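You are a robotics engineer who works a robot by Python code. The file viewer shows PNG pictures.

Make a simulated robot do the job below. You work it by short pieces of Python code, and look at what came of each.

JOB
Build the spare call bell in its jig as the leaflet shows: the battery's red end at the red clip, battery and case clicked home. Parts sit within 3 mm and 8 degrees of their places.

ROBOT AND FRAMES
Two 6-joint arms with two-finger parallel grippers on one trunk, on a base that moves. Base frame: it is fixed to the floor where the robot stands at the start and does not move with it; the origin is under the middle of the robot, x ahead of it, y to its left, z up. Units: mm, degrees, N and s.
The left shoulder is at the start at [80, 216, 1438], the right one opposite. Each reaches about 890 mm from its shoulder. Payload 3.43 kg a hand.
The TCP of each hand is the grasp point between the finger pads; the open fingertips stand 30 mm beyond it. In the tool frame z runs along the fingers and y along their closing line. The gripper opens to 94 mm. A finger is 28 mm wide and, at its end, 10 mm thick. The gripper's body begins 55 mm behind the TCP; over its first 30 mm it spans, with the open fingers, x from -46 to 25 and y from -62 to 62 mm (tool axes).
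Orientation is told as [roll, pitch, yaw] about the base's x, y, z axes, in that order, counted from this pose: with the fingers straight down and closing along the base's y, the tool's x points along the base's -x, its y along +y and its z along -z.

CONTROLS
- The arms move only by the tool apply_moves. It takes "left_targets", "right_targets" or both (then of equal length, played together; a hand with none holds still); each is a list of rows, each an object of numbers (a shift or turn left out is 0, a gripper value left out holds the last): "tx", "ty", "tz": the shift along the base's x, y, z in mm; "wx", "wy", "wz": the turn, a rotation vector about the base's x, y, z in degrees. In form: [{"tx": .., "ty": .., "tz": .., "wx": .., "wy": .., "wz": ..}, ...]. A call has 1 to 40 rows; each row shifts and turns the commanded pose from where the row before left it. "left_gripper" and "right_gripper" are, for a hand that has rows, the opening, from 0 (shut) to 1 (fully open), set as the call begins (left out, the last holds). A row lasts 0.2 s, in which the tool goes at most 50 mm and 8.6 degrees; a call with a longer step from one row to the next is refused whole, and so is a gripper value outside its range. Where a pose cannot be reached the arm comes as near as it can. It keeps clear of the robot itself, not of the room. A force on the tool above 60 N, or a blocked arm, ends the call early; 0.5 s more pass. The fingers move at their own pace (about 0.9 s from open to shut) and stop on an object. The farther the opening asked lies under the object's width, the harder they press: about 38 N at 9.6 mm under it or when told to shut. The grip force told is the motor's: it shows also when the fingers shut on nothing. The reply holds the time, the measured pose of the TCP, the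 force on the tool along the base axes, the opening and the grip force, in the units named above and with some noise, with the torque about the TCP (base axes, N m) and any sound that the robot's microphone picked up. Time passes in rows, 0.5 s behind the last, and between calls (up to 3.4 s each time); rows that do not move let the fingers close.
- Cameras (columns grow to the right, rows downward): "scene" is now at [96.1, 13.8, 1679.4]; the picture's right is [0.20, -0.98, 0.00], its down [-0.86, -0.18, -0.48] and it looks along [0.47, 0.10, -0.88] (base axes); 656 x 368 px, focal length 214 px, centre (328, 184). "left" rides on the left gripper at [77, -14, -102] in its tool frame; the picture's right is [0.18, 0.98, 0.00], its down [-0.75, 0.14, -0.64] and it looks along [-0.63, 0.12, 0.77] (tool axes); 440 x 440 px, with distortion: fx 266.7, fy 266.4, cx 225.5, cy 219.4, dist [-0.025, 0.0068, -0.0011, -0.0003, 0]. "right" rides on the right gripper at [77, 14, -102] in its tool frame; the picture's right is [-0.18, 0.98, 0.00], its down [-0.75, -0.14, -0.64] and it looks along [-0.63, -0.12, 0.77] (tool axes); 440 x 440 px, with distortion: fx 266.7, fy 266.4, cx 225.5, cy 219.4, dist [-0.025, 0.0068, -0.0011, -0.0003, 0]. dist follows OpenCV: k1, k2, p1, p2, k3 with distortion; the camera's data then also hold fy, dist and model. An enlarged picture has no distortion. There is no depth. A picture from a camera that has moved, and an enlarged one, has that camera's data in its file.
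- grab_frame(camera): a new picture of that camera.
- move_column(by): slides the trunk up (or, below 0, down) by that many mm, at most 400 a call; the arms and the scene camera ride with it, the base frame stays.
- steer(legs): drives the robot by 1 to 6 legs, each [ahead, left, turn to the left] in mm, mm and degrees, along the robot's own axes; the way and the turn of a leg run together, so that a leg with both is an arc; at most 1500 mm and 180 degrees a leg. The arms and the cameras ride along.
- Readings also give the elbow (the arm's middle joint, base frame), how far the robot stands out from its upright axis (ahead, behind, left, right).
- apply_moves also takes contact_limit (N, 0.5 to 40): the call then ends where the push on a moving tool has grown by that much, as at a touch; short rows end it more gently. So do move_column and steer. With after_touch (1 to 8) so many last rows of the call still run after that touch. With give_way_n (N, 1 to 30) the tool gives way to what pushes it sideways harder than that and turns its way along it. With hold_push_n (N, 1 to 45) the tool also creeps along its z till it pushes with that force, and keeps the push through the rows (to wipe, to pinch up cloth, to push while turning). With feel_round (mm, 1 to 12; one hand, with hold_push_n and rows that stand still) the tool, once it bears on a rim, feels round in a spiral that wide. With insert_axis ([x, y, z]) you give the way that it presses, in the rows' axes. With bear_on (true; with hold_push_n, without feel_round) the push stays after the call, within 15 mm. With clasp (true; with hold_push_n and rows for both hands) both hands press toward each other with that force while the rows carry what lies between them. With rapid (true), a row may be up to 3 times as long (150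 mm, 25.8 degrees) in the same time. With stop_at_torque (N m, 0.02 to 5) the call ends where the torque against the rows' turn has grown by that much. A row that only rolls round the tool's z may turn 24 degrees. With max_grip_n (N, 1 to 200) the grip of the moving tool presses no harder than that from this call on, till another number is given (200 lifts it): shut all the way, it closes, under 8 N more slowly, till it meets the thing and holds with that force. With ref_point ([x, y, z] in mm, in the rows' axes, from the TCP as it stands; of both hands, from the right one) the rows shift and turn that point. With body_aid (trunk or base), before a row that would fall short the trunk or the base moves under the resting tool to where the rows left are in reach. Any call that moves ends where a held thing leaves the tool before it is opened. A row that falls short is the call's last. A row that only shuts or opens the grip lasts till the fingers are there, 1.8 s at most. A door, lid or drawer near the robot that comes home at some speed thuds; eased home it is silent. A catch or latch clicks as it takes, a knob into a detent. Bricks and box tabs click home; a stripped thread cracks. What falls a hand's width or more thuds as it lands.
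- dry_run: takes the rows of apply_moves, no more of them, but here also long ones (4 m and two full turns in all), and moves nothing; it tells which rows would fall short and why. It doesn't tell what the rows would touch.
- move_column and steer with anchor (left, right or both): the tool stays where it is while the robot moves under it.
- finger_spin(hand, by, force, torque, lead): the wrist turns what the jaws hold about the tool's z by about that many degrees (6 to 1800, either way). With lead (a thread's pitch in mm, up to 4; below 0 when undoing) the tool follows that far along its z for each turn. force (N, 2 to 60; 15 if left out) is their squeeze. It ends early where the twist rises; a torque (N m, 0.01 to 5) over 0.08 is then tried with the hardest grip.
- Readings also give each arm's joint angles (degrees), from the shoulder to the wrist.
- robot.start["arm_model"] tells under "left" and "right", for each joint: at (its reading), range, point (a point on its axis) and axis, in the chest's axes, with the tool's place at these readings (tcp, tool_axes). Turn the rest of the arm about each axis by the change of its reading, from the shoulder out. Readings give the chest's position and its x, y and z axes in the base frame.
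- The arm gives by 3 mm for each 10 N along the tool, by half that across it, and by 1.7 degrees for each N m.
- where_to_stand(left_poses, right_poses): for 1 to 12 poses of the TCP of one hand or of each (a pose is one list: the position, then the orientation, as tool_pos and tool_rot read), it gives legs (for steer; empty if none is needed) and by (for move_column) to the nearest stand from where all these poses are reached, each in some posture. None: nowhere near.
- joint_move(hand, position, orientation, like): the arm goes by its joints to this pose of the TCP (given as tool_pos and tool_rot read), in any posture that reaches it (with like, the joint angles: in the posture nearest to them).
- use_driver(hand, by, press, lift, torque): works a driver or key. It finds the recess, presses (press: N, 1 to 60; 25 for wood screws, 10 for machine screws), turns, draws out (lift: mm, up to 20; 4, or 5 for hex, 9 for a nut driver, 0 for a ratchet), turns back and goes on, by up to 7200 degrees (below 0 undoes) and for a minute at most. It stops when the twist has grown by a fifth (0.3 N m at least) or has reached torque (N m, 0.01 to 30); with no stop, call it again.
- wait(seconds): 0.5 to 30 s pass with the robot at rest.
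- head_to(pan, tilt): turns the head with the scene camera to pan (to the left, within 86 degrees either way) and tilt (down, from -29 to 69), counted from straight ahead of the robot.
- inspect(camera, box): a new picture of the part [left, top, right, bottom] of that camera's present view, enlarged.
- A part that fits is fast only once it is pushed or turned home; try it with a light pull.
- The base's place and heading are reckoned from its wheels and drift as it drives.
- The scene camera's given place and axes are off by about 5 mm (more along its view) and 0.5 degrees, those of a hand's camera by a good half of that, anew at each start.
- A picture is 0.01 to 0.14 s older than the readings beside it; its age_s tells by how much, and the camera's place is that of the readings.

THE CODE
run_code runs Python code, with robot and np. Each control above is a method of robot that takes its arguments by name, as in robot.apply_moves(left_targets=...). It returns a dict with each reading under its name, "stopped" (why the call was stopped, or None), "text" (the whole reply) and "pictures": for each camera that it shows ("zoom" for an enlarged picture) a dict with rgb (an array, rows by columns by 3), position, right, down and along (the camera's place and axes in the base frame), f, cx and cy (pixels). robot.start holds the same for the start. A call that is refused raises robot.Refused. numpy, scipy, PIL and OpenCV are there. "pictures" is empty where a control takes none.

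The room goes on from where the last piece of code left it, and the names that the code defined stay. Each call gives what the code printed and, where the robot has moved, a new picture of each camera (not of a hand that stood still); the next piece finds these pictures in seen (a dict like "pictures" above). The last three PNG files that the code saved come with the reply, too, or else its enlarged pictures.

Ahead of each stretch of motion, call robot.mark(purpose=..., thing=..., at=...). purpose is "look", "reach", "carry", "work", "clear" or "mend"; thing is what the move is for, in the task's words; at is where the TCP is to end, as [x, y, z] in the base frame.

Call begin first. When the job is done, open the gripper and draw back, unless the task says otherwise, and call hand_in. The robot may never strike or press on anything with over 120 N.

Request:
begin()

```text
The code runs in /workdir/runs/start0.
t: 0.0
left_tool_pos: [552.2, 338.4, 965.6]
left_tool_rot: [-0.1, 0.0, 0.0]
left_ft_force: [0.0, 0.7, 0.5]
left_moment: [0.01, 0.01, 0.0]
left_gripper_width: 93.6
left_grasp_force: 0.1
left_joint angles: [14.4, 22.3, 0.0, 84.1, 0.0, -106.4, -14.5]
left_elbow: [246.9, 256.2, 1115.0]
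right_tool_pos: [493.0, -123.1, 991.4]
right_tool_rot: [-0.1, -0.1, 0.0]
right_ft_force: [0.0, 0.6, -0.5]
right_moment: [0.0, 0.01, -0.02]
right_gripper_width: 94.1
right_grasp_force: 0.2
right_joint angles: [-12.7, 13.4, 0.0, 101.9, 0.0, -115.2, 12.7]
right_elbow: [195.7, -187.4, 1092.7]
trunk travel left (down, up): [-770.0, 70.0]
robot x, y, heading: [-2.5, -4.9, -0.1]
stands out: [598.0, 332.0, 399.0, 304.0]
chest position: [0.3, -0.1, 1438.0]
chest axes: [[1.0, 0.0, -0.0002], [0.0, 1.0, 0.0], [0.0002, 0.0, 1.0]]
head pan, tilt: [11.8, 61.1]
at 0 s; pictures: scene, right, left
```

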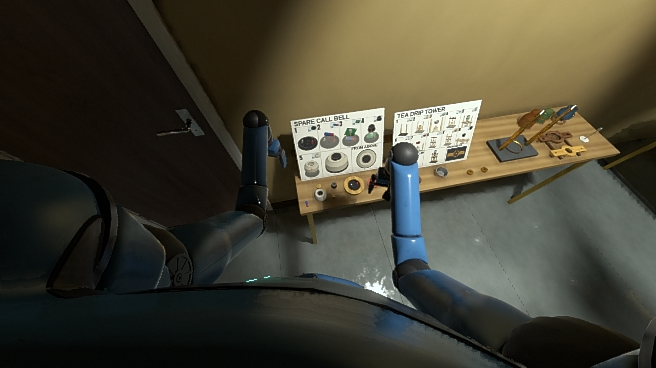

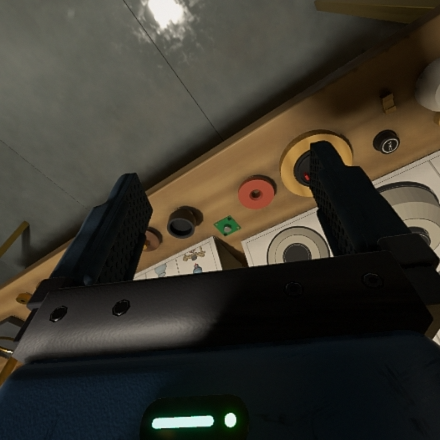

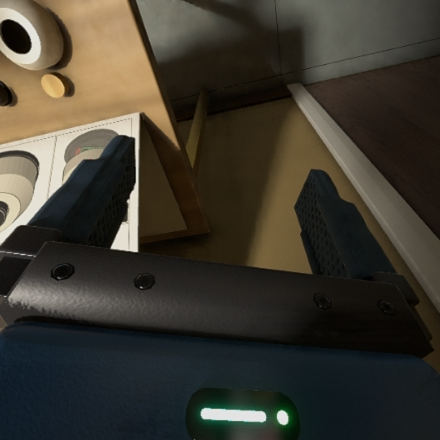

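```python
from PIL import Image
import cv2
print(robot.start.keys())
def save(p,name):
    Image.fromarray(p['rgb']).save(name)
r=robot.inspect(camera='scene',box=[285,100,395,185]); print(r['text']); z1=r['pictures']['zoom']; save(z1,'a.png'); print(z1['rgb'].shape)
r=robot.inspect(camera='scene',box=[295,160,405,225]); z2=r['pictures']['zoom']; save(z2,'b.png')
print({k:v for k,v in z2.items() if k!='rgb'})
```

```text
dict_keys(['stopped', 'text', 't', 'left_tool_pos', 'left_tool_rot', 'left_ft_force', 'left_moment', 'left_gripper_width', 'left_grasp_force', 'left_joint angles', 'left_elbow', 'right_tool_pos', 'right_tool_rot', 'right_ft_force', 'right_moment', 'right_gripper_width', 'right_grasp_force', 'right_joint angles', 'right_elbow', 'trunk travel left (down, up)', 'robot x, y, heading', 'stands out', 'chest position', 'chest axes', 'head pan, tilt', 'pictures', 'arm_model'])
4.33 times; it has an f, cx and cy of its own
(368, 656, 3)
{'position': array([  96.1,   13.8, 1679.4]), 'right': array([ 0.2046, -0.9789,  0.    ]), 'down': array([-0.8567, -0.179 , -0.4838]), 'along': array([ 0.4736,  0.099 , -0.8752]), 'f': 1210.0, 'cx': 203.4, 'cy': 135.9, 'age_s': 0.117}
at 0 s; pictures: a.png, b.png
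```

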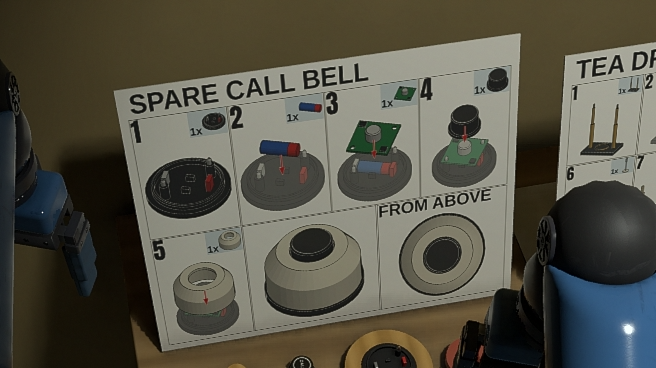

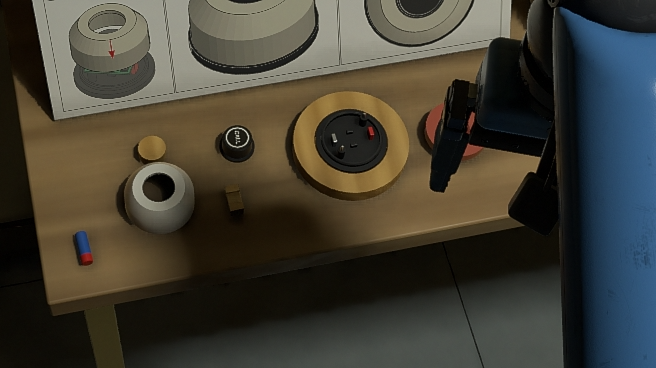

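```python
def zoom(cam,box,name=None,scale=1):
    r=robot.inspect(camera=cam,box=box); z=r['pictures']['zoom']
    if name:
        im=Image.fromarray(z['rgb'])
        if scale!=1: im=im.resize((int(im.width*scale),int(im.height*scale)),Image.LANCZOS)
        im.save(name)
    return z
z=zoom('scene',[293,120,343,153],'a.png',2)
z=zoom('scene',[336,115,386,150],'b.png',2)
z=zoom('scene',[295,145,385,182],'c.png',2)
```

```text
at 0 s; pictures: a.png, b.png, c.png
```

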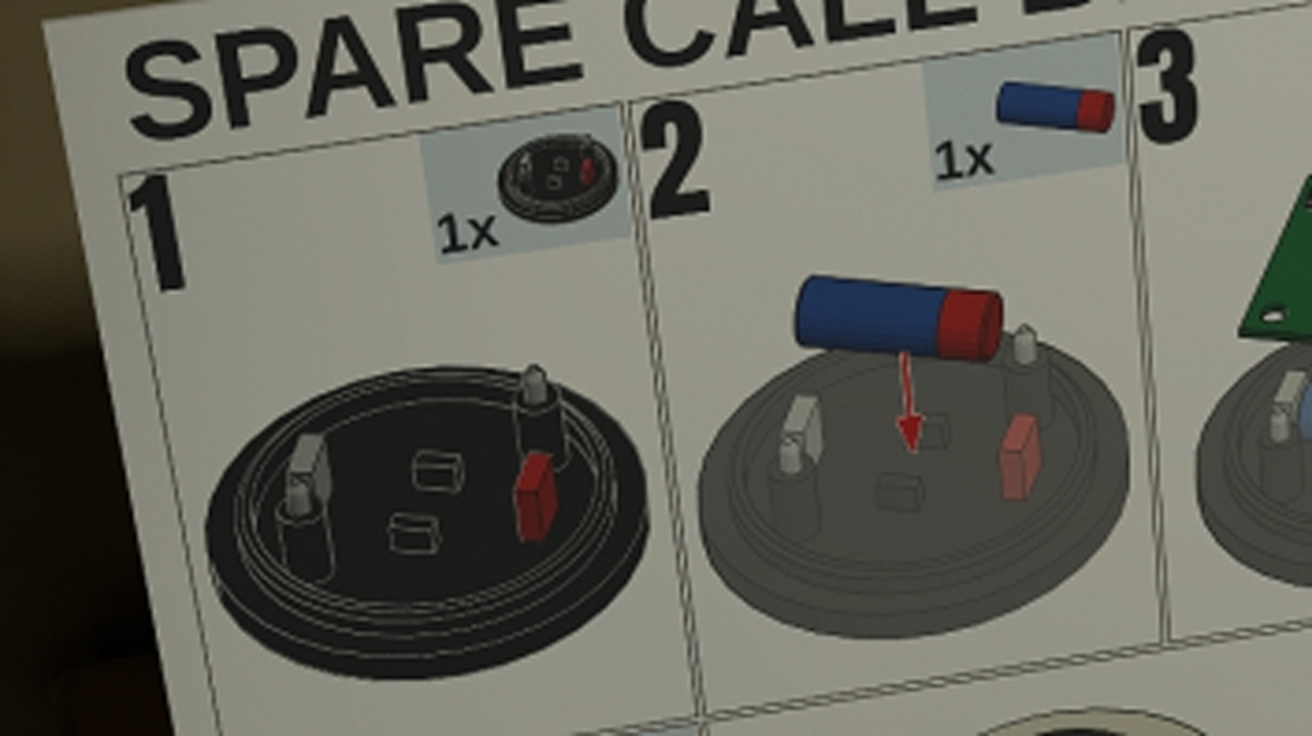

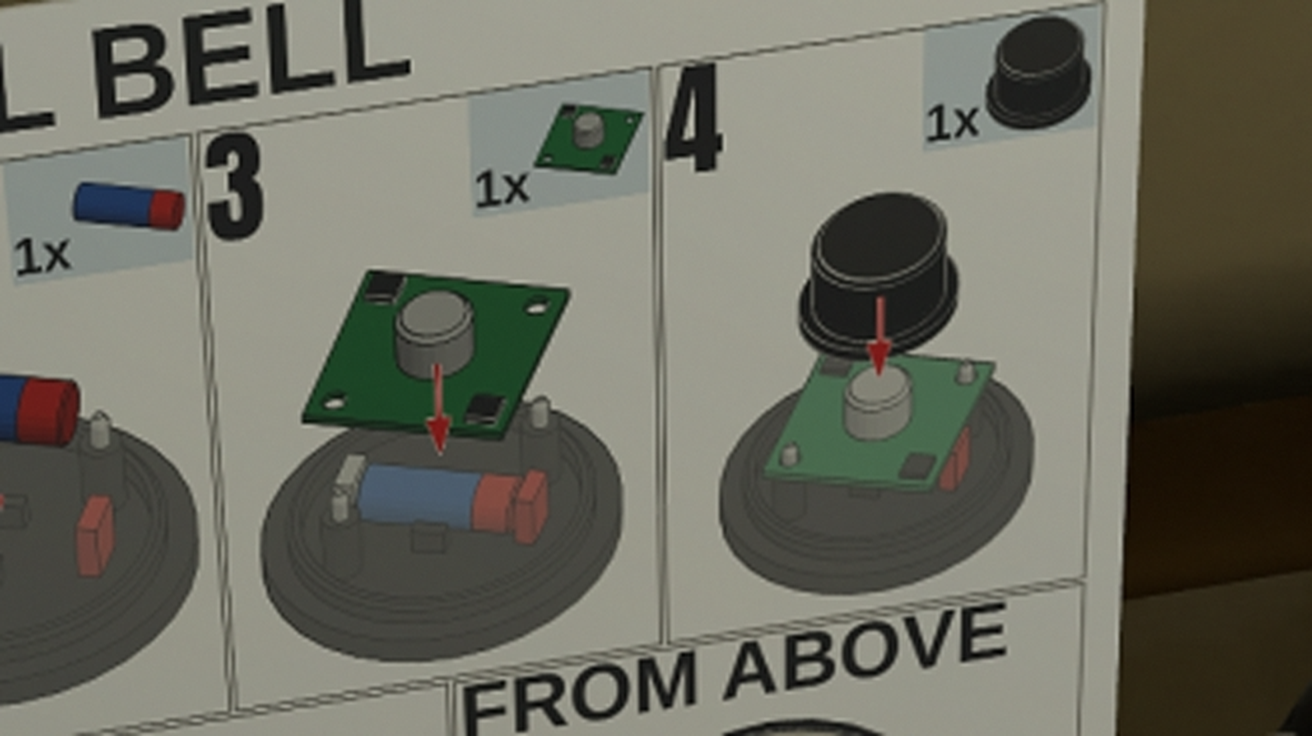

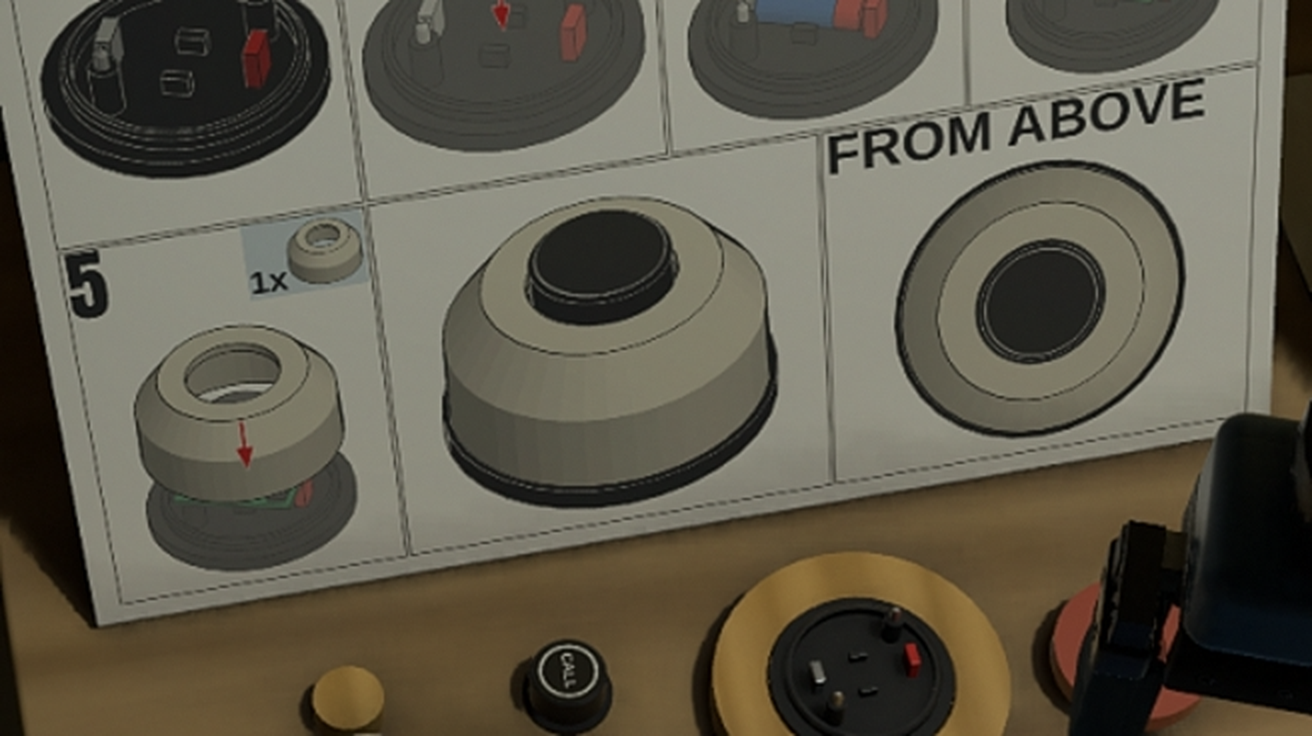

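```python
zj=zoom('scene',[338,174,370,197],'a.png',2);print(zj['f'],zj['cx'],zj['cy'])
zl=zoom('scene',[298,178,342,212],'b.png',2);print(zl['f'],zl['cx'],zl['cy'])
zr=zoom('right',[190,110,360,280],'c.png',2);print({k:v for k,v in zr.items() if k!='rgb'})
```

```text
3419.7 -88.0 160.0
2313.3 414.6 64.9
{'position': array([ 415.3, -109.2, 1091.1]), 'right': array([ 0.1864,  0.9825, -0.0021]), 'down': array([ 0.7518, -0.1412,  0.6441]), 'along': array([ 0.6325, -0.1216, -0.765 ]), 'f': 683.8, 'cx': 91.6, 'cy': 282.9, 'age_s': 0.088}
at 0 s; pictures: a.png, b.png, c.png
```

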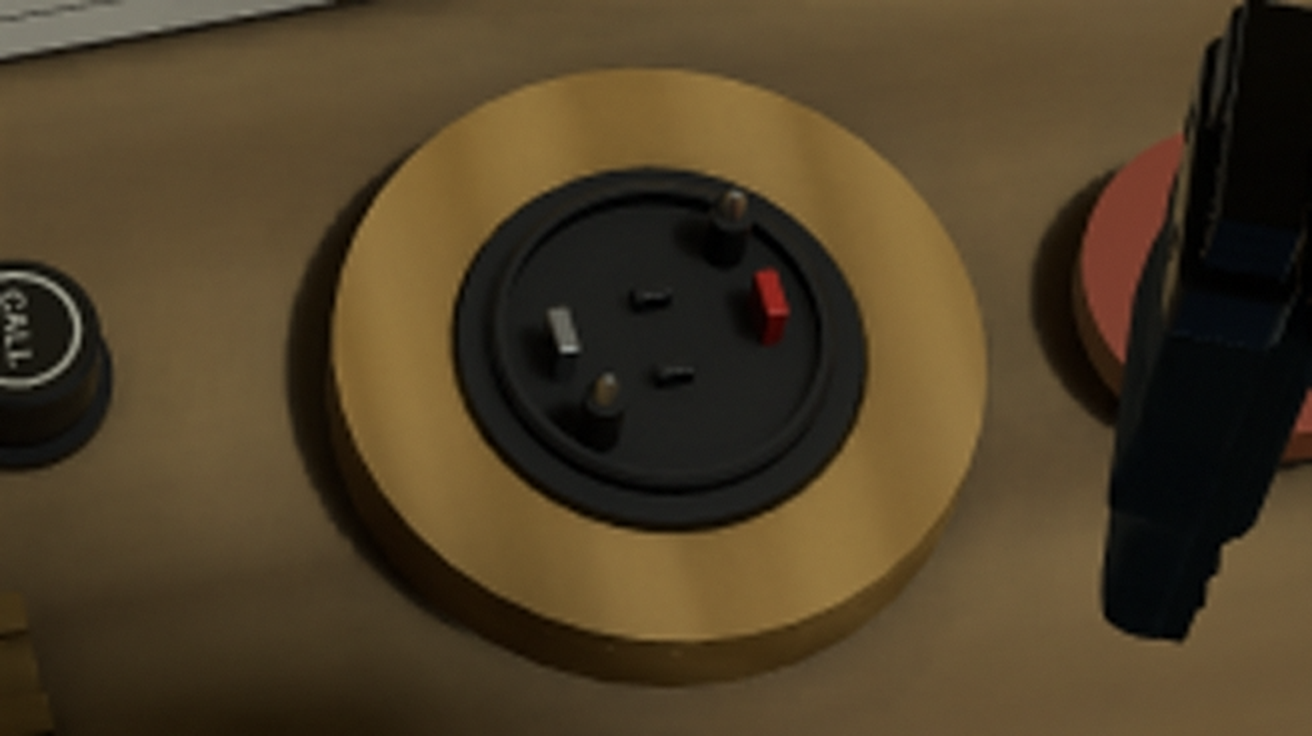

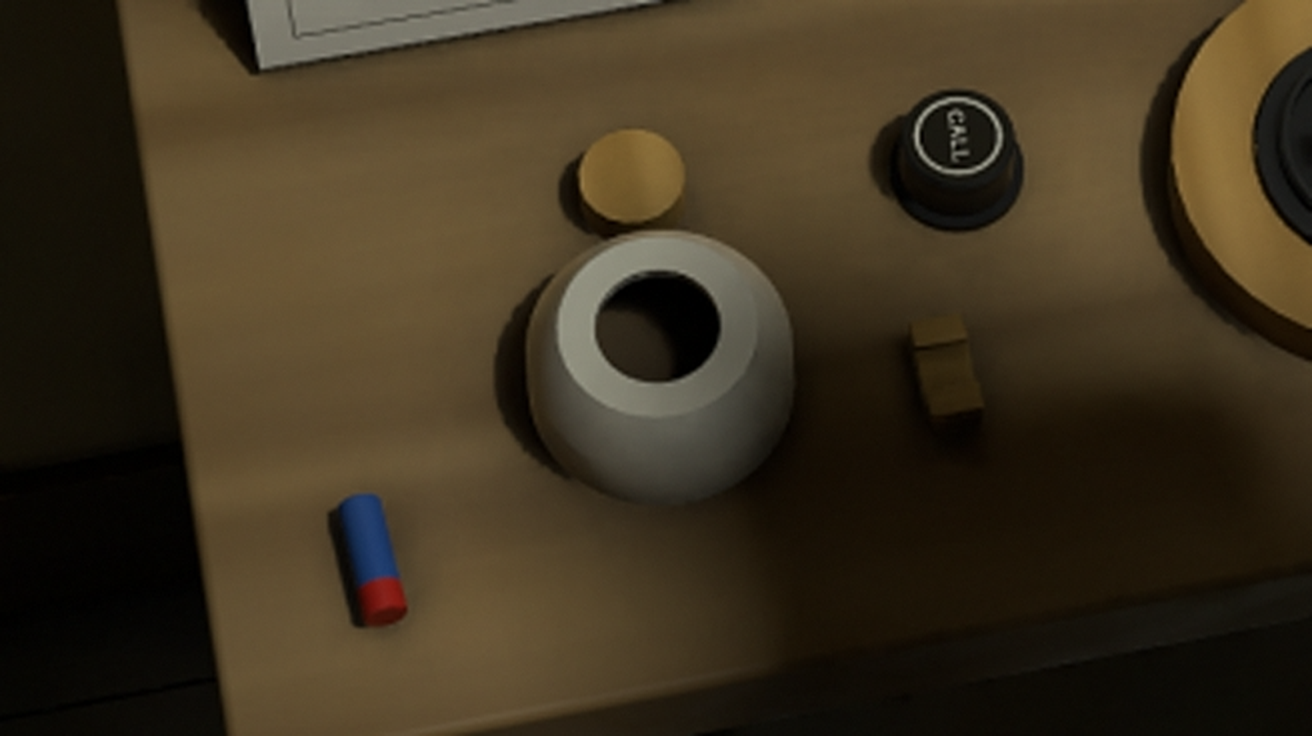

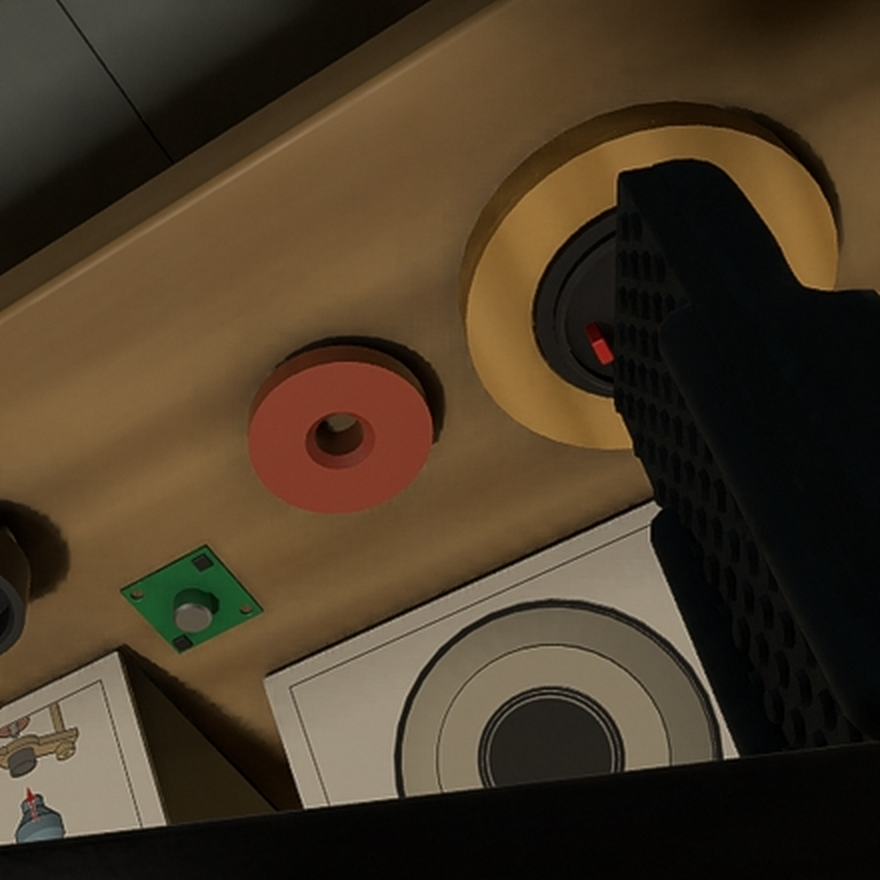

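```python
def ray(p,u,v):
    if 'dist' in p and p.get('dist') is not None:
        K=np.array([[p['f'],0,p['cx']],[0,p.get('fy',p['f']),p['cy']],[0,0,1]])
        x,y=cv2.undistortPoints(np.array([[[u,v]]],float),K,np.array(p['dist'],float))[0,0]
    else:
        x,y=(u-p['cx'])/p['f'],(v-p['cy'])/p['f']
    d=np.array(p['right'])*x+np.array(p['down'])*y+np.array(p['along'])
    return np.array(p['position'],float),d/np.linalg.norm(d)
def onz(p,u,v,z):
    o,d=ray(p,u,v); return o+d*(z-o[2])/d[2]
def tri(*obs):
    A=np.zeros((3,3));b=np.zeros(3);rs=[ray(*o) for o in obs]
    for o,d in rs:
        M=np.eye(3)-np.outer(d,d);A+=M;b+=M@o
    X=np.linalg.solve(A,b)
    return X,[float(np.linalg.norm(np.cross(X-o,d))) for o,d in rs]
def proj(p,X):
    X=np.atleast_2d(X)-np.array(p['position'])
    c=np.stack([X@np.array(p['right']),X@np.array(p['down']),X@np.array(p['along'])],1)
    if p.get('dist') is not None:
        K=np.array([[p['f'],0,p['cx']],[0,p.get('fy',p['f']),p['cy']],[0,0,1]])
        return cv2.projectPoints(c,np.zeros(3),np.zeros(3),K,np.array(p['dist'],float))[0][:,0]
    return np.stack([p['cx']+p['f']*c[:,0]/c[:,2],p['cy']+p['f']*c[:,1]/c[:,2]],1)
np.set_printoptions(precision=2,suppress=True)
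zr_board=zoom('right',[190,190,264,264],'a.png',2)
zr_btn=zoom('right',[350,80,440,170],'b.png',2)
zl_case=zoom('left',[0,0,120,120],'c.png',2)
for z in (zr_board,zr_btn,zl_case): print({k:v for k,v in z.items() if k!='rgb'})
print({k:v for k,v in robot.start['pictures']['left'].items() if k!='rgb'})
print(robot.start['arm_model'])
```

```text
{'position': array([ 415.3, -109.2, 1091.1]), 'right': array([ 0.19,  0.98, -0.  ]), 'down': array([ 0.75, -0.14,  0.64]), 'along': array([ 0.63, -0.12, -0.77]), 'f': 1581.9, 'cx': 211.0, 'cy': 174.6, 'age_s': 0.088}
{'position': array([ 415.3, -109.2, 1091.1]), 'right': array([ 0.19,  0.98, -0.  ]), 'down': array([ 0.75, -0.14,  0.64]), 'along': array([ 0.63, -0.12, -0.77]), 'f': 1261.0, 'cx': -592.0, 'cy': 672.2, 'age_s': 0.088}
{'position': array([ 475.5,  322.3, 1067.6]), 'right': array([-0.19,  0.98,  0.  ]), 'down': array([0.75, 0.14, 0.64]), 'along': array([ 0.63,  0.12, -0.77]), 'f': 948.1, 'cx': 816.9, 'cy': 795.0, 'age_s': 0.086}
{'position': array([ 475.5,  322.3, 1067.6]), 'right': array([-0.19,  0.98,  0.  ]), 'down': array([0.75, 0.14, 0.64]), 'along': array([ 0.63,  0.12, -0.77]), 'f': 266.7, 'cx': 225.5, 'cy': 219.4, 'fy': 266.4, 'dist': array([-0.03,  0.01, -0.  , -0.  ,  0.  ]), 'model': 'radial', 'age_s': 0.086}
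{'left': {'at': [14.45, 22.32, 0.0, 84.06, -0.01, -106.37, -14.48], 'range': [[-107.0, 107.0], [-66.0, 124.0], [0.0, 0.0], [2.0, 147.0], [-164.0, 164.0], [-115.0, 115.0], [-172.0, 172.0]], 'point': [[79.6, 215.6, 102.1], [79.7, 215.6, 0.2], [119.7, 225.9, -100.3], [246.2, 258.5, -321.0], [350.7, 285.4, -327.8], [551.3, 337.1, -266.8], [551.3, 337.1, -336.8]], 'axis': [[-0.0002, 0.0, 1.0], [0.2495, -0.9684, 0.0], [0.0, 0.0, 0.0], [0.2495, -0.9684, 0.0], [-0.929, -0.2393, -0.2823], [0.2495, -0.9684, -0.0002], [-0.0003, -0.0002, 1.0]], 'slides': [False, False, False, False, False, False, False], 'tcp': [551.4, 337.1, -471.8], 'tool_axes': [[-1.0, 0.0006, -0.0003], [0.0006, 1.0, 0.0002], [0.0003, 0.0002, -1.0]]}, 'right': {'at': [-12.68, 13.43, 0.0, 101.85, 0.0, -115.17, 12.68], 'range': [[-107.0, 107.0], [-66.0, 124.0], [0.0, 0.0], [2.0, 147.0], [-164.0, 164.0], [-115.0, 115.0], [-172.0, 172.0]], 'point': [[79.6, -215.7, 102.1], [79.7, -215.7, 0.2], [104.3, -210.1, -105.5], [197.0, -189.3, -343.7], [302.0, -165.7, -333.7], [492.5, -122.8, -241.5], [492.7, -122.8, -311.5]], 'axis': [[0.0002, 0.0, -1.0], [0.2195, -0.9756, 0.0], [0.0, 0.0, 0.0], [0.2195, -0.9756, 0.0], [0.8821, 0.1985, 0.4273], [0.2195, -0.9756, 0.0], [0.0022, 0.0004, -1.0]], 'slides': [False, False, False, False, False, False, False], 'tcp': [493.0, -122.7, -446.5], 'tool_axes': [[-1.0, 0.0001, -0.0022], [0.0001, 1.0, 0.0004], [0.0022, 0.0004, -1.0]]}}
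at 0 s; pictures: a.png, b.png, c.png
```

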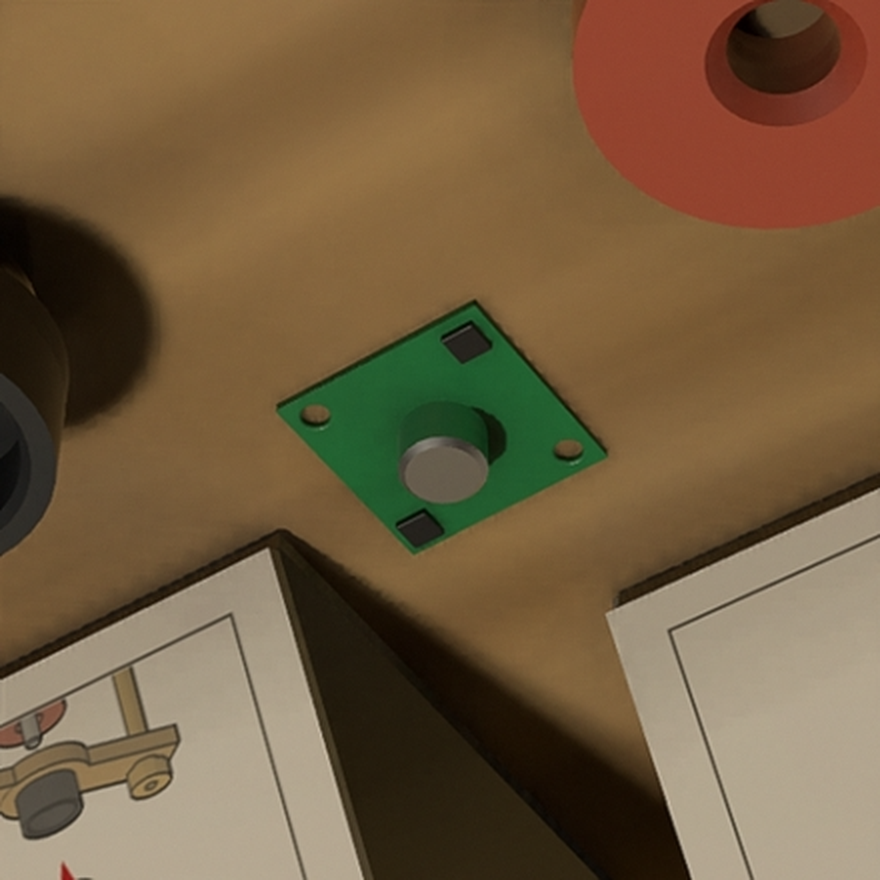

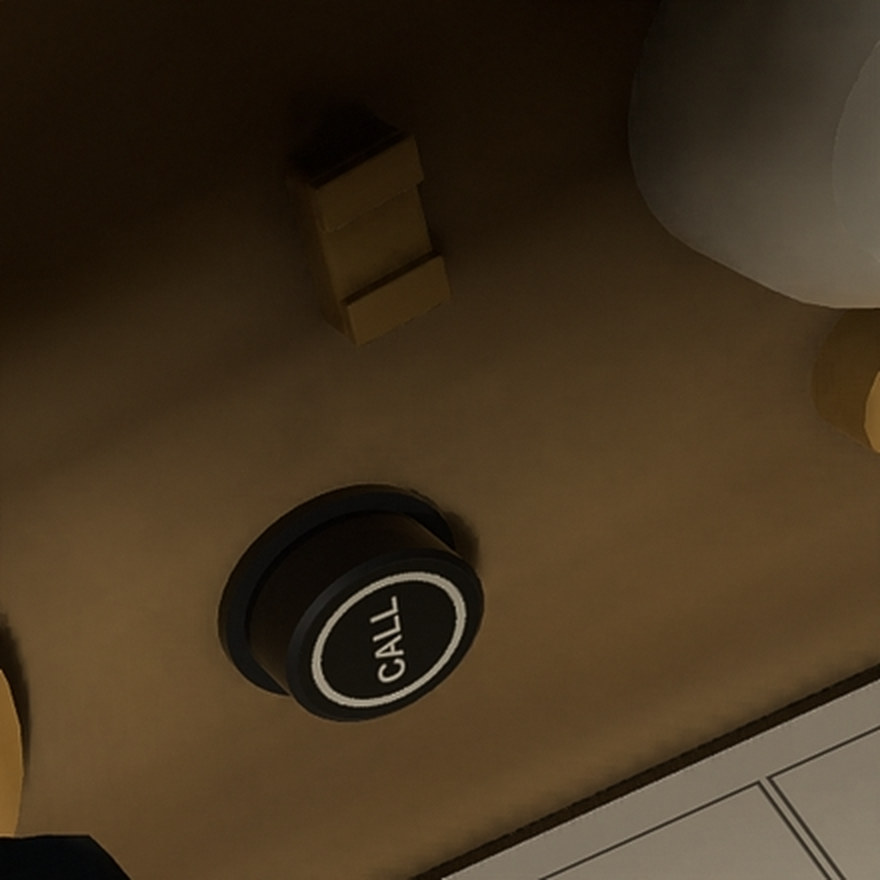

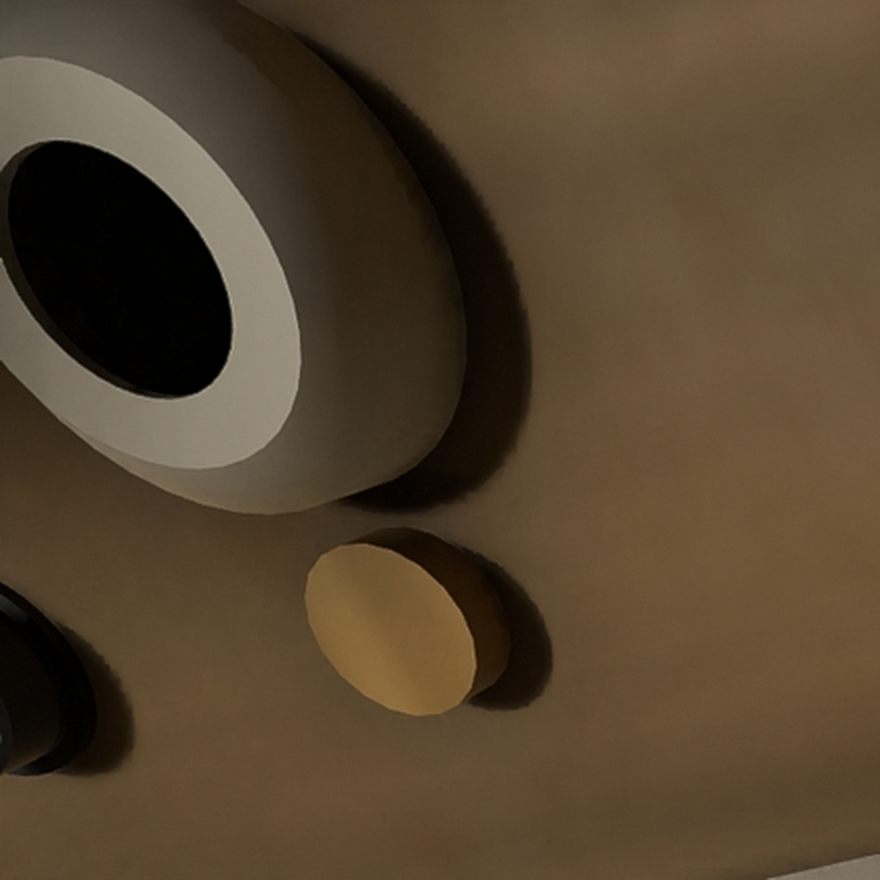

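```python
h=lambda z,u,v:(z,u/2,v/2)
print('button top',tri(h(zl,958,136),h(zr_btn,389,639)))
print('wood cyl top',tri(h(zl,632,176),h(zl_case,390,629)))
print('case top',tri(h(zl,657,326),h(zl_case,115,269)))
print('red clip top',tri(h(zj,776,291),h(zr,603,349)))
print('leaflet corner',tri((z2,510,45),h(zr,266,676)))
print('jig top',tri(h(zj,660,352),h(zr,652,288)))
print('cradle corner',tri(h(zl,962,316),h(zr_btn,358,346)), tri(h(zl,912,322),h(zr_btn,451,300)))
```

```text
button top (array([615.99,  91.07, 732.82]), [2.7445632456532274, 2.744563245653366])
wood cyl top (array([575.11, 157.87, 763.27]), [3.6093421465523647, 3.6093421465523745])
case top (array([532.7 , 141.56, 777.54]), [3.7937787107243612, 3.793778710724565])
red clip top (array([644.95, -26.29, 737.03]), [2.7126656871727137, 2.7126656871727377])
leaflet corner (array([ 753.26, -140.82,  746.97]), [3.964592005630166, 3.964592005630236])
jig top (array([635.4 ,  -9.76, 725.47]), [1.4009561064080525, 1.4009561064083182])
cradle corner (array([573.91,  82.16, 724.19]), [2.4402280366734432, 2.4402280366736147]) (array([569.28,  93.07, 725.4 ]), [2.3050525923683516, 2.305052592368372])
at 0 s; pictures: none, as the robot has not moved
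```

```python
zL=zoom('left',[0,60,160,220],'a.png',2)
zR=zoom('right',[330,120,440,230],'b.png',2)
zS=zoom('scene',[295,160,365,200],'c.png',2)
```

```text
at 0 s; pictures: a.png, b.png, c.png
```

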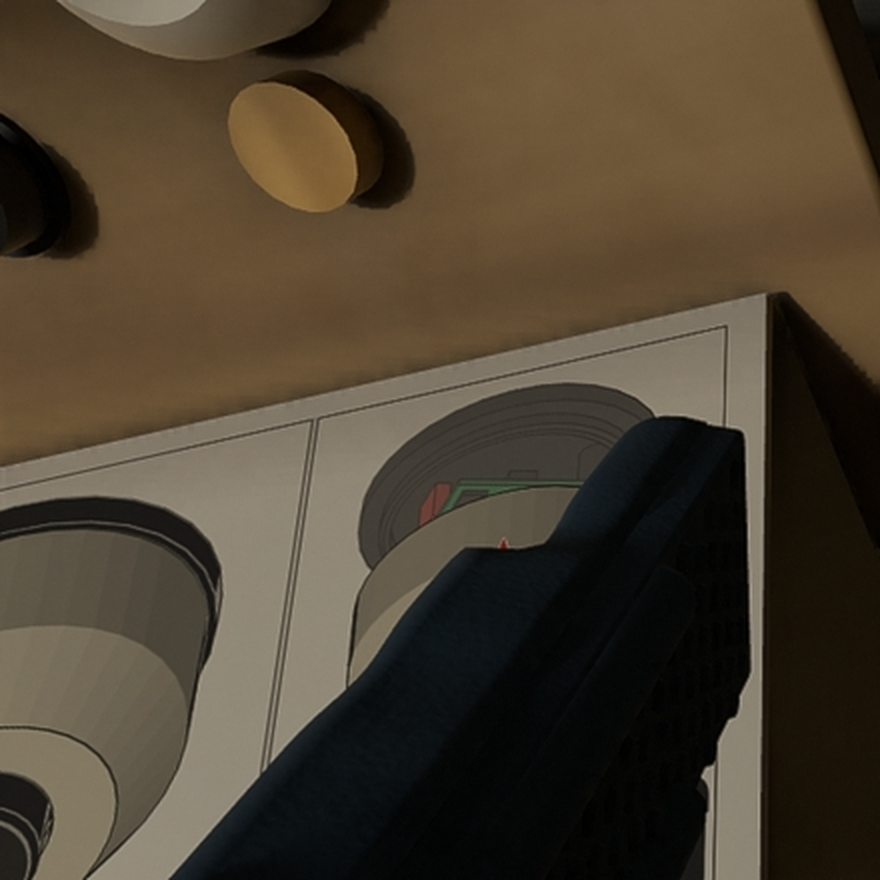

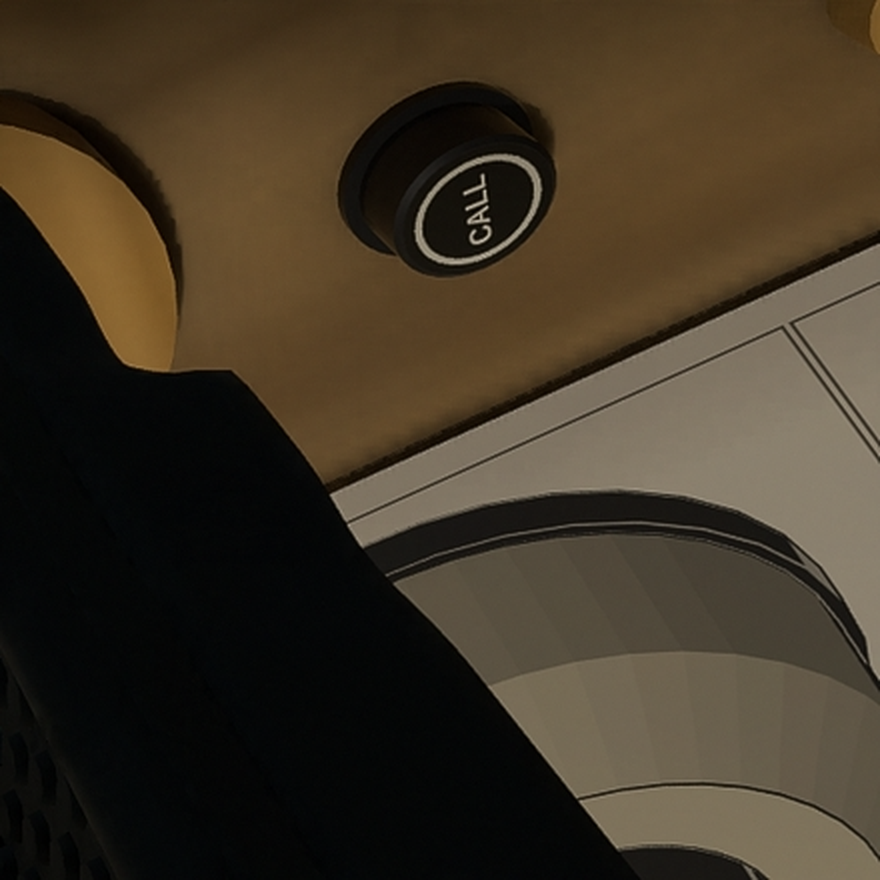

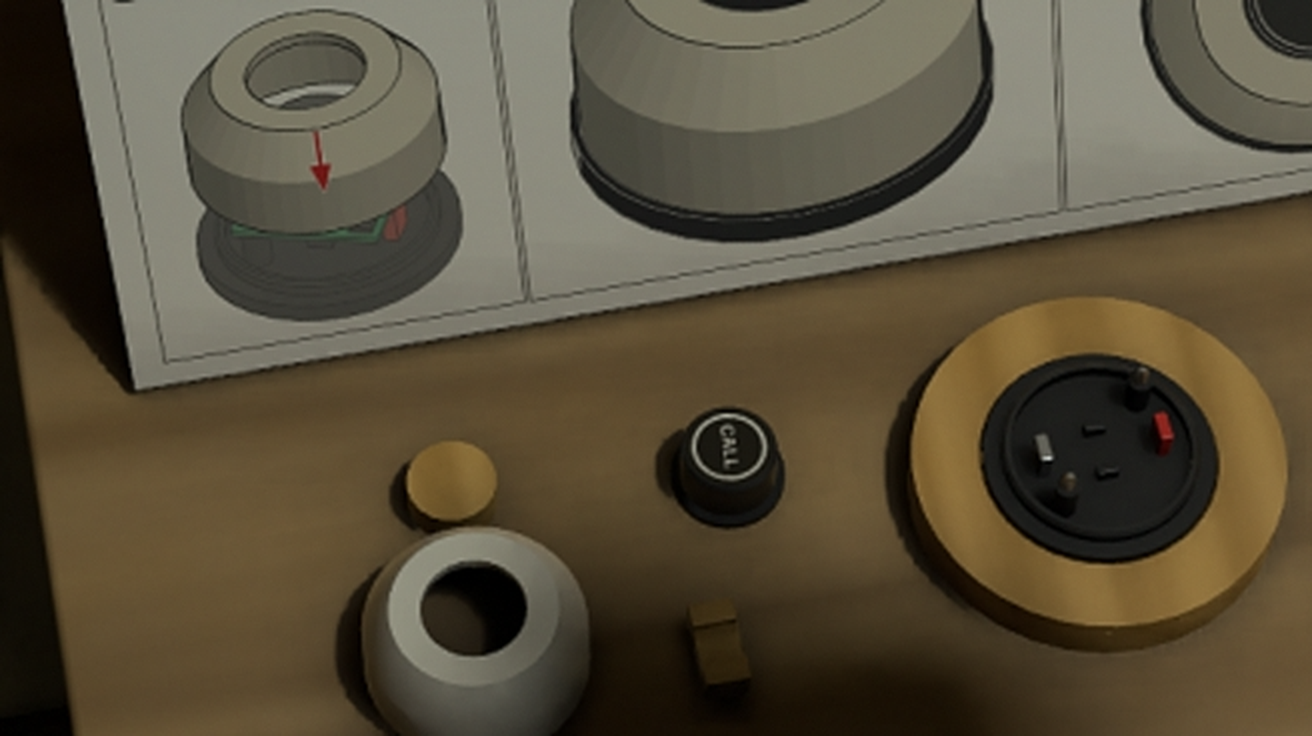

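```python
X,e=tri(h(zL,315,419.5),h(zR,787,324.5)); print(X,e)
print(tri(h(zL,315,419.5),h(zR,787,324.5),h(zS,528,300.5)))
print(proj(zS,X)*2, onz(*h(zS,528,300.5),X[2]))
zt=X[2]-10
for nm,o in dict(batt_red=h(zl,384,607),batt_blue=h(zl,359,500),jig=h(zj,660,352),redclip=h(zj,776,291),greyclip=h(zj,564,328),pin1=h(zj,733,198),pin2=h(zj,606,380),btn=h(zl,958,136),case=h(zl,657,326),tabcorner=(z2,50,305),tabedge=(z2,520,218),lf1=(z2,55,119),lf2=(z2,510,45)).items():
    print(nm,onz(*o,zt),onz(*o,zt+25))
for u,v in [(278,408),(474,302),(607,456),(414,553),(315,415),(568,451)]:
    print(onz(*h(zr_board,u,v),zt))
```

```text
[642.81 141.14 750.2 ] [0.045192790552949336, 0.045192790553030424]
(array([640.71, 145.64, 750.74]), [3.6977171698307587, 4.9149334114073, 7.765162932396314])
[[572.79 290.73]] [637.25 152.58 750.2 ]
batt_red [467.22 191.2  740.2 ] [457.34 186.47 765.2 ]
batt_blue [490.99 203.06 740.2 ] [480.48 198.02 765.2 ]
jig [625.5  -9.2 740.2] [611.41  -8.59 765.2 ]
redclip [640.07 -25.46 740.2 ] [625.59 -24.41 765.2 ]
greyclip [626.67   6.16 740.2 ] [612.54   6.36 765.2 ]
pin1 [655.43 -16.45 740.2 ] [640.54 -15.64 765.2 ]
pin2 [618.83  -1.68 740.2 ] [604.92  -1.27 765.2 ]
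btn [608.83  90.48 740.2 ] [595.18  88.44 765.2 ]
case [546.61 147.85 740.2 ] [534.62 144.28 765.2 ]
tabcorner [422.78 211.13 740.2 ] [414.08 205.87 765.2 ]
tabedge [ 581.21 -161.29  740.2 ] [ 568.29 -156.63  765.2 ]
lf1 [594.09 253.41 740.2 ] [580.83 247.03 765.2 ]
lf2 [ 756.45 -138.01  740.2 ] [ 738.87 -133.97  765.2 ]
[ 712.63 -187.93  740.2 ]
[ 698.12 -156.01  740.2 ]
[ 730.98 -141.73  740.2 ]
[ 745.32 -173.79  740.2 ]
[ 714.98 -182.86  740.2 ]
[ 728.92 -147.29  740.2 ]
at 0 s; pictures: none, as the robot has not moved
```

```python
def bright(z,name,scale=2,g=0.5):
    a=(255*(z['rgb']/255.)**g).astype(np.uint8)
    im=Image.fromarray(a); im.resize((int(im.width*scale),int(im.height*scale)),Image.LANCZOS).save(name)
zf1=zoom('scene',[255,132,305,174]);bright(zf1,'a.png')
zf2=zoom('left',[280,160,410,290]);bright(zf2,'b.png')
zf3=zoom('right',[40,160,170,290]);bright(zf3,'c.png')
```

```text
at 0 s; pictures: a.png, b.png, c.png
```

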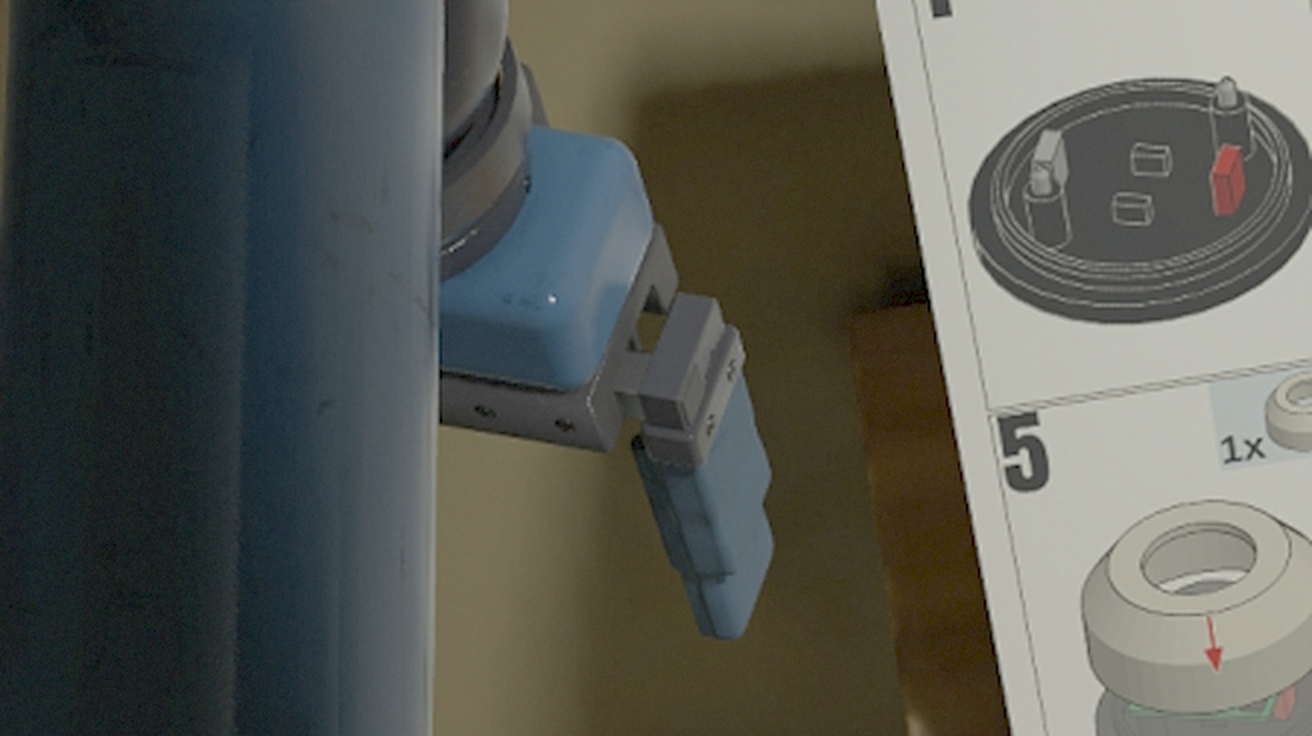

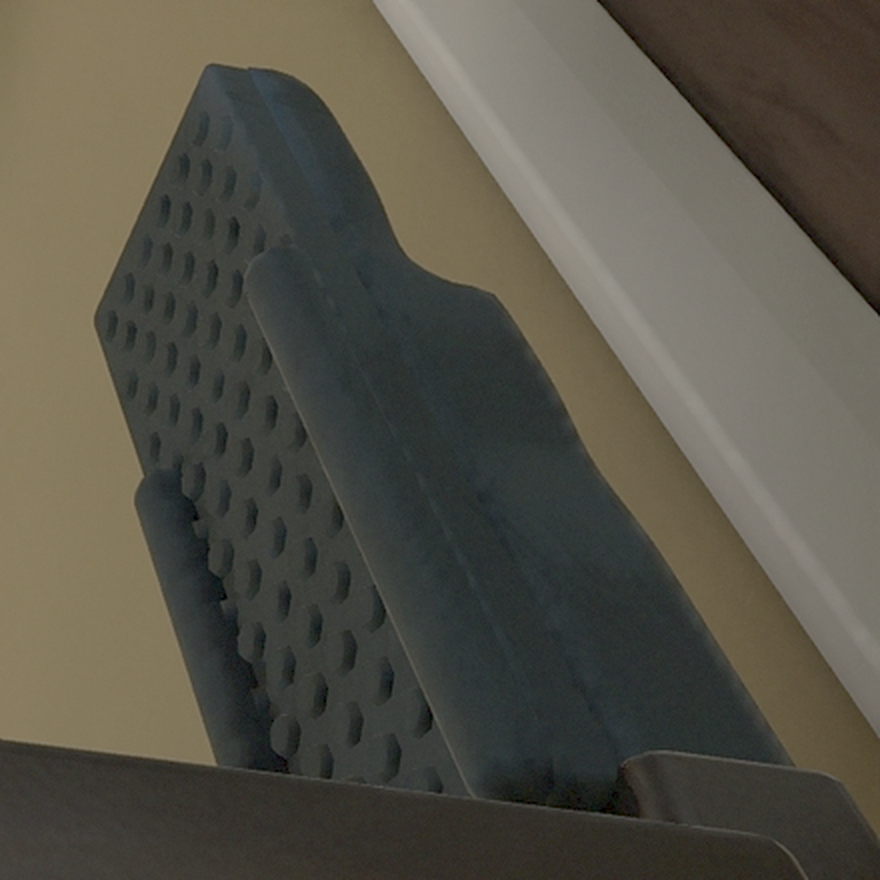

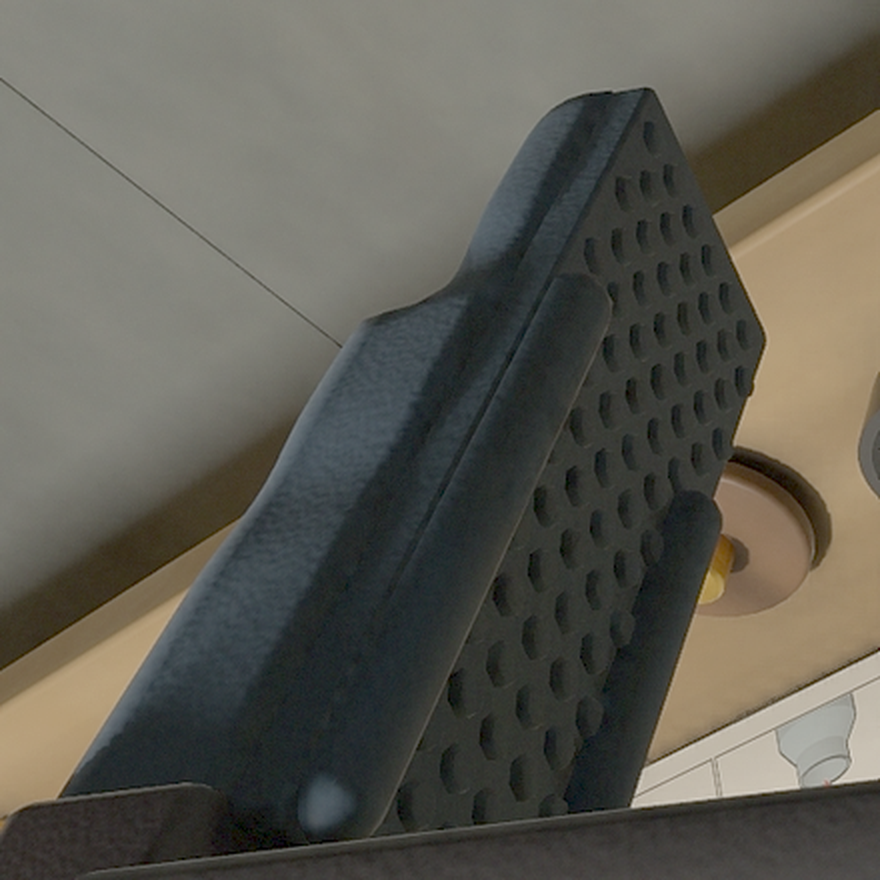

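```python
from scipy.spatial.transform import Rotation as Rot
R0=np.diag([-1.,1,-1])
def Rtool(rpy): return Rot.from_euler('xyz',rpy,degrees=True).as_matrix()@R0
def rpy_of(R): return Rot.from_matrix(R@R0).as_euler('xyz',degrees=True)
def onplane(p,u,v,P,n):
    o,d=ray(p,u,v); return o+d*((np.array(P)-o)@n)/(d@n)
s=robot.start
for hand,z,sg,pts in (('left',zf2,1,[(208,64),(95,322),(250,275),(137,495)]),('right',zf3,-1,[(650,88),(766,342),(610,300),(720,515)])):
    P=np.array(s[hand+'_tool_pos']);R=Rtool(s[hand+'_tool_rot'])
    for u,v in pts:
        X=onplane(*h(z,u,v),P+R[:,1]*47*sg,R[:,1]); print(hand,R.T@(X-P))
# leaflet corners in scene zoom z1
c=np.array([[114,91],[521,33],[512,291],[163,351]],float)
off=np.array([5.5,-11.4,0])
BL=onz(z1,*c[3],742);BR=onz(z1,*c[2],742);print(BL,BR,np.linalg.norm(BR-BL))
ex=(BR-BL)/np.linalg.norm(BR-BL)
TL=onplane(z1,*c[0],BL,ex);TR=onplane(z1,*c[1],BR,ex);print(TL,TR,ex)
```

```text
left [10.78 47.   34.62]
left [-17.62  47.    34.25]
left [ 4.65 47.   11.78]
left [-19.81  47.    12.06]
right [ 15.55 -47.    25.17]
right [-10.54 -47.    24.91]
right [  9.59 -47.     4.68]
right [-12.19 -47.     4.3 ]
[592.96 252.32 742.  ] [ 760.19 -139.16  742.  ] 425.6990163476139
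[737.44 314.03 998.71] [ 900.89  -79.05 1001.67] [ 0.39 -0.92  0.  ]
at 0 s; pictures: none, as the robot has not moved
```

```python
ey=(TL-BL);ey-=ex*(ey@ex);ey/=np.linalg.norm(ey)
def rect(z,O,ex,ey,x0,x1,y0,y1,s):
    xs=np.arange(x0,x1,1/s);ys=np.arange(y1,y0,-1/s)
    G=O+xs[None,:,None]*ex+ys[:,None,None]*ey
    uv=proj(z,G.reshape(-1,3)).reshape(len(ys),len(xs),2).astype(np.float32)
    return cv2.remap(z['rgb'],uv[...,0]-.5,uv[...,1]-.5,cv2.INTER_CUBIC)
def avgzoom(cam,box,n=4):
    zs=[zoom(cam,box) for i in range(n)]
    z=dict(zs[0]); z['rgb']=np.mean([q['rgb'] for q in zs],0).round().astype(np.uint8)
    for k in ('position','right','down','along'): z[k]=np.mean([q[k] for q in zs],0)
    return z
za=avgzoom('scene',[293,120,343,153]);zb=avgzoom('scene',[336,115,386,150])
g=lambda a:(255*(a/255.)**0.6).astype(np.uint8)
Image.fromarray(g(rect(za,BL,ex,ey,5,215,135,245,7))).save('a.png')
Image.fromarray(g(rect(zb,BL,ex,ey,210,420,135,245,7))).save('b.png')
zc=avgzoom('scene',[295,145,385,182])
Image.fromarray(g(rect(zc,BL,ex,ey,5,425,0,140,3.5))).save('c.png')
```

```text
at 0 s; pictures: a.png, b.png, c.png
```

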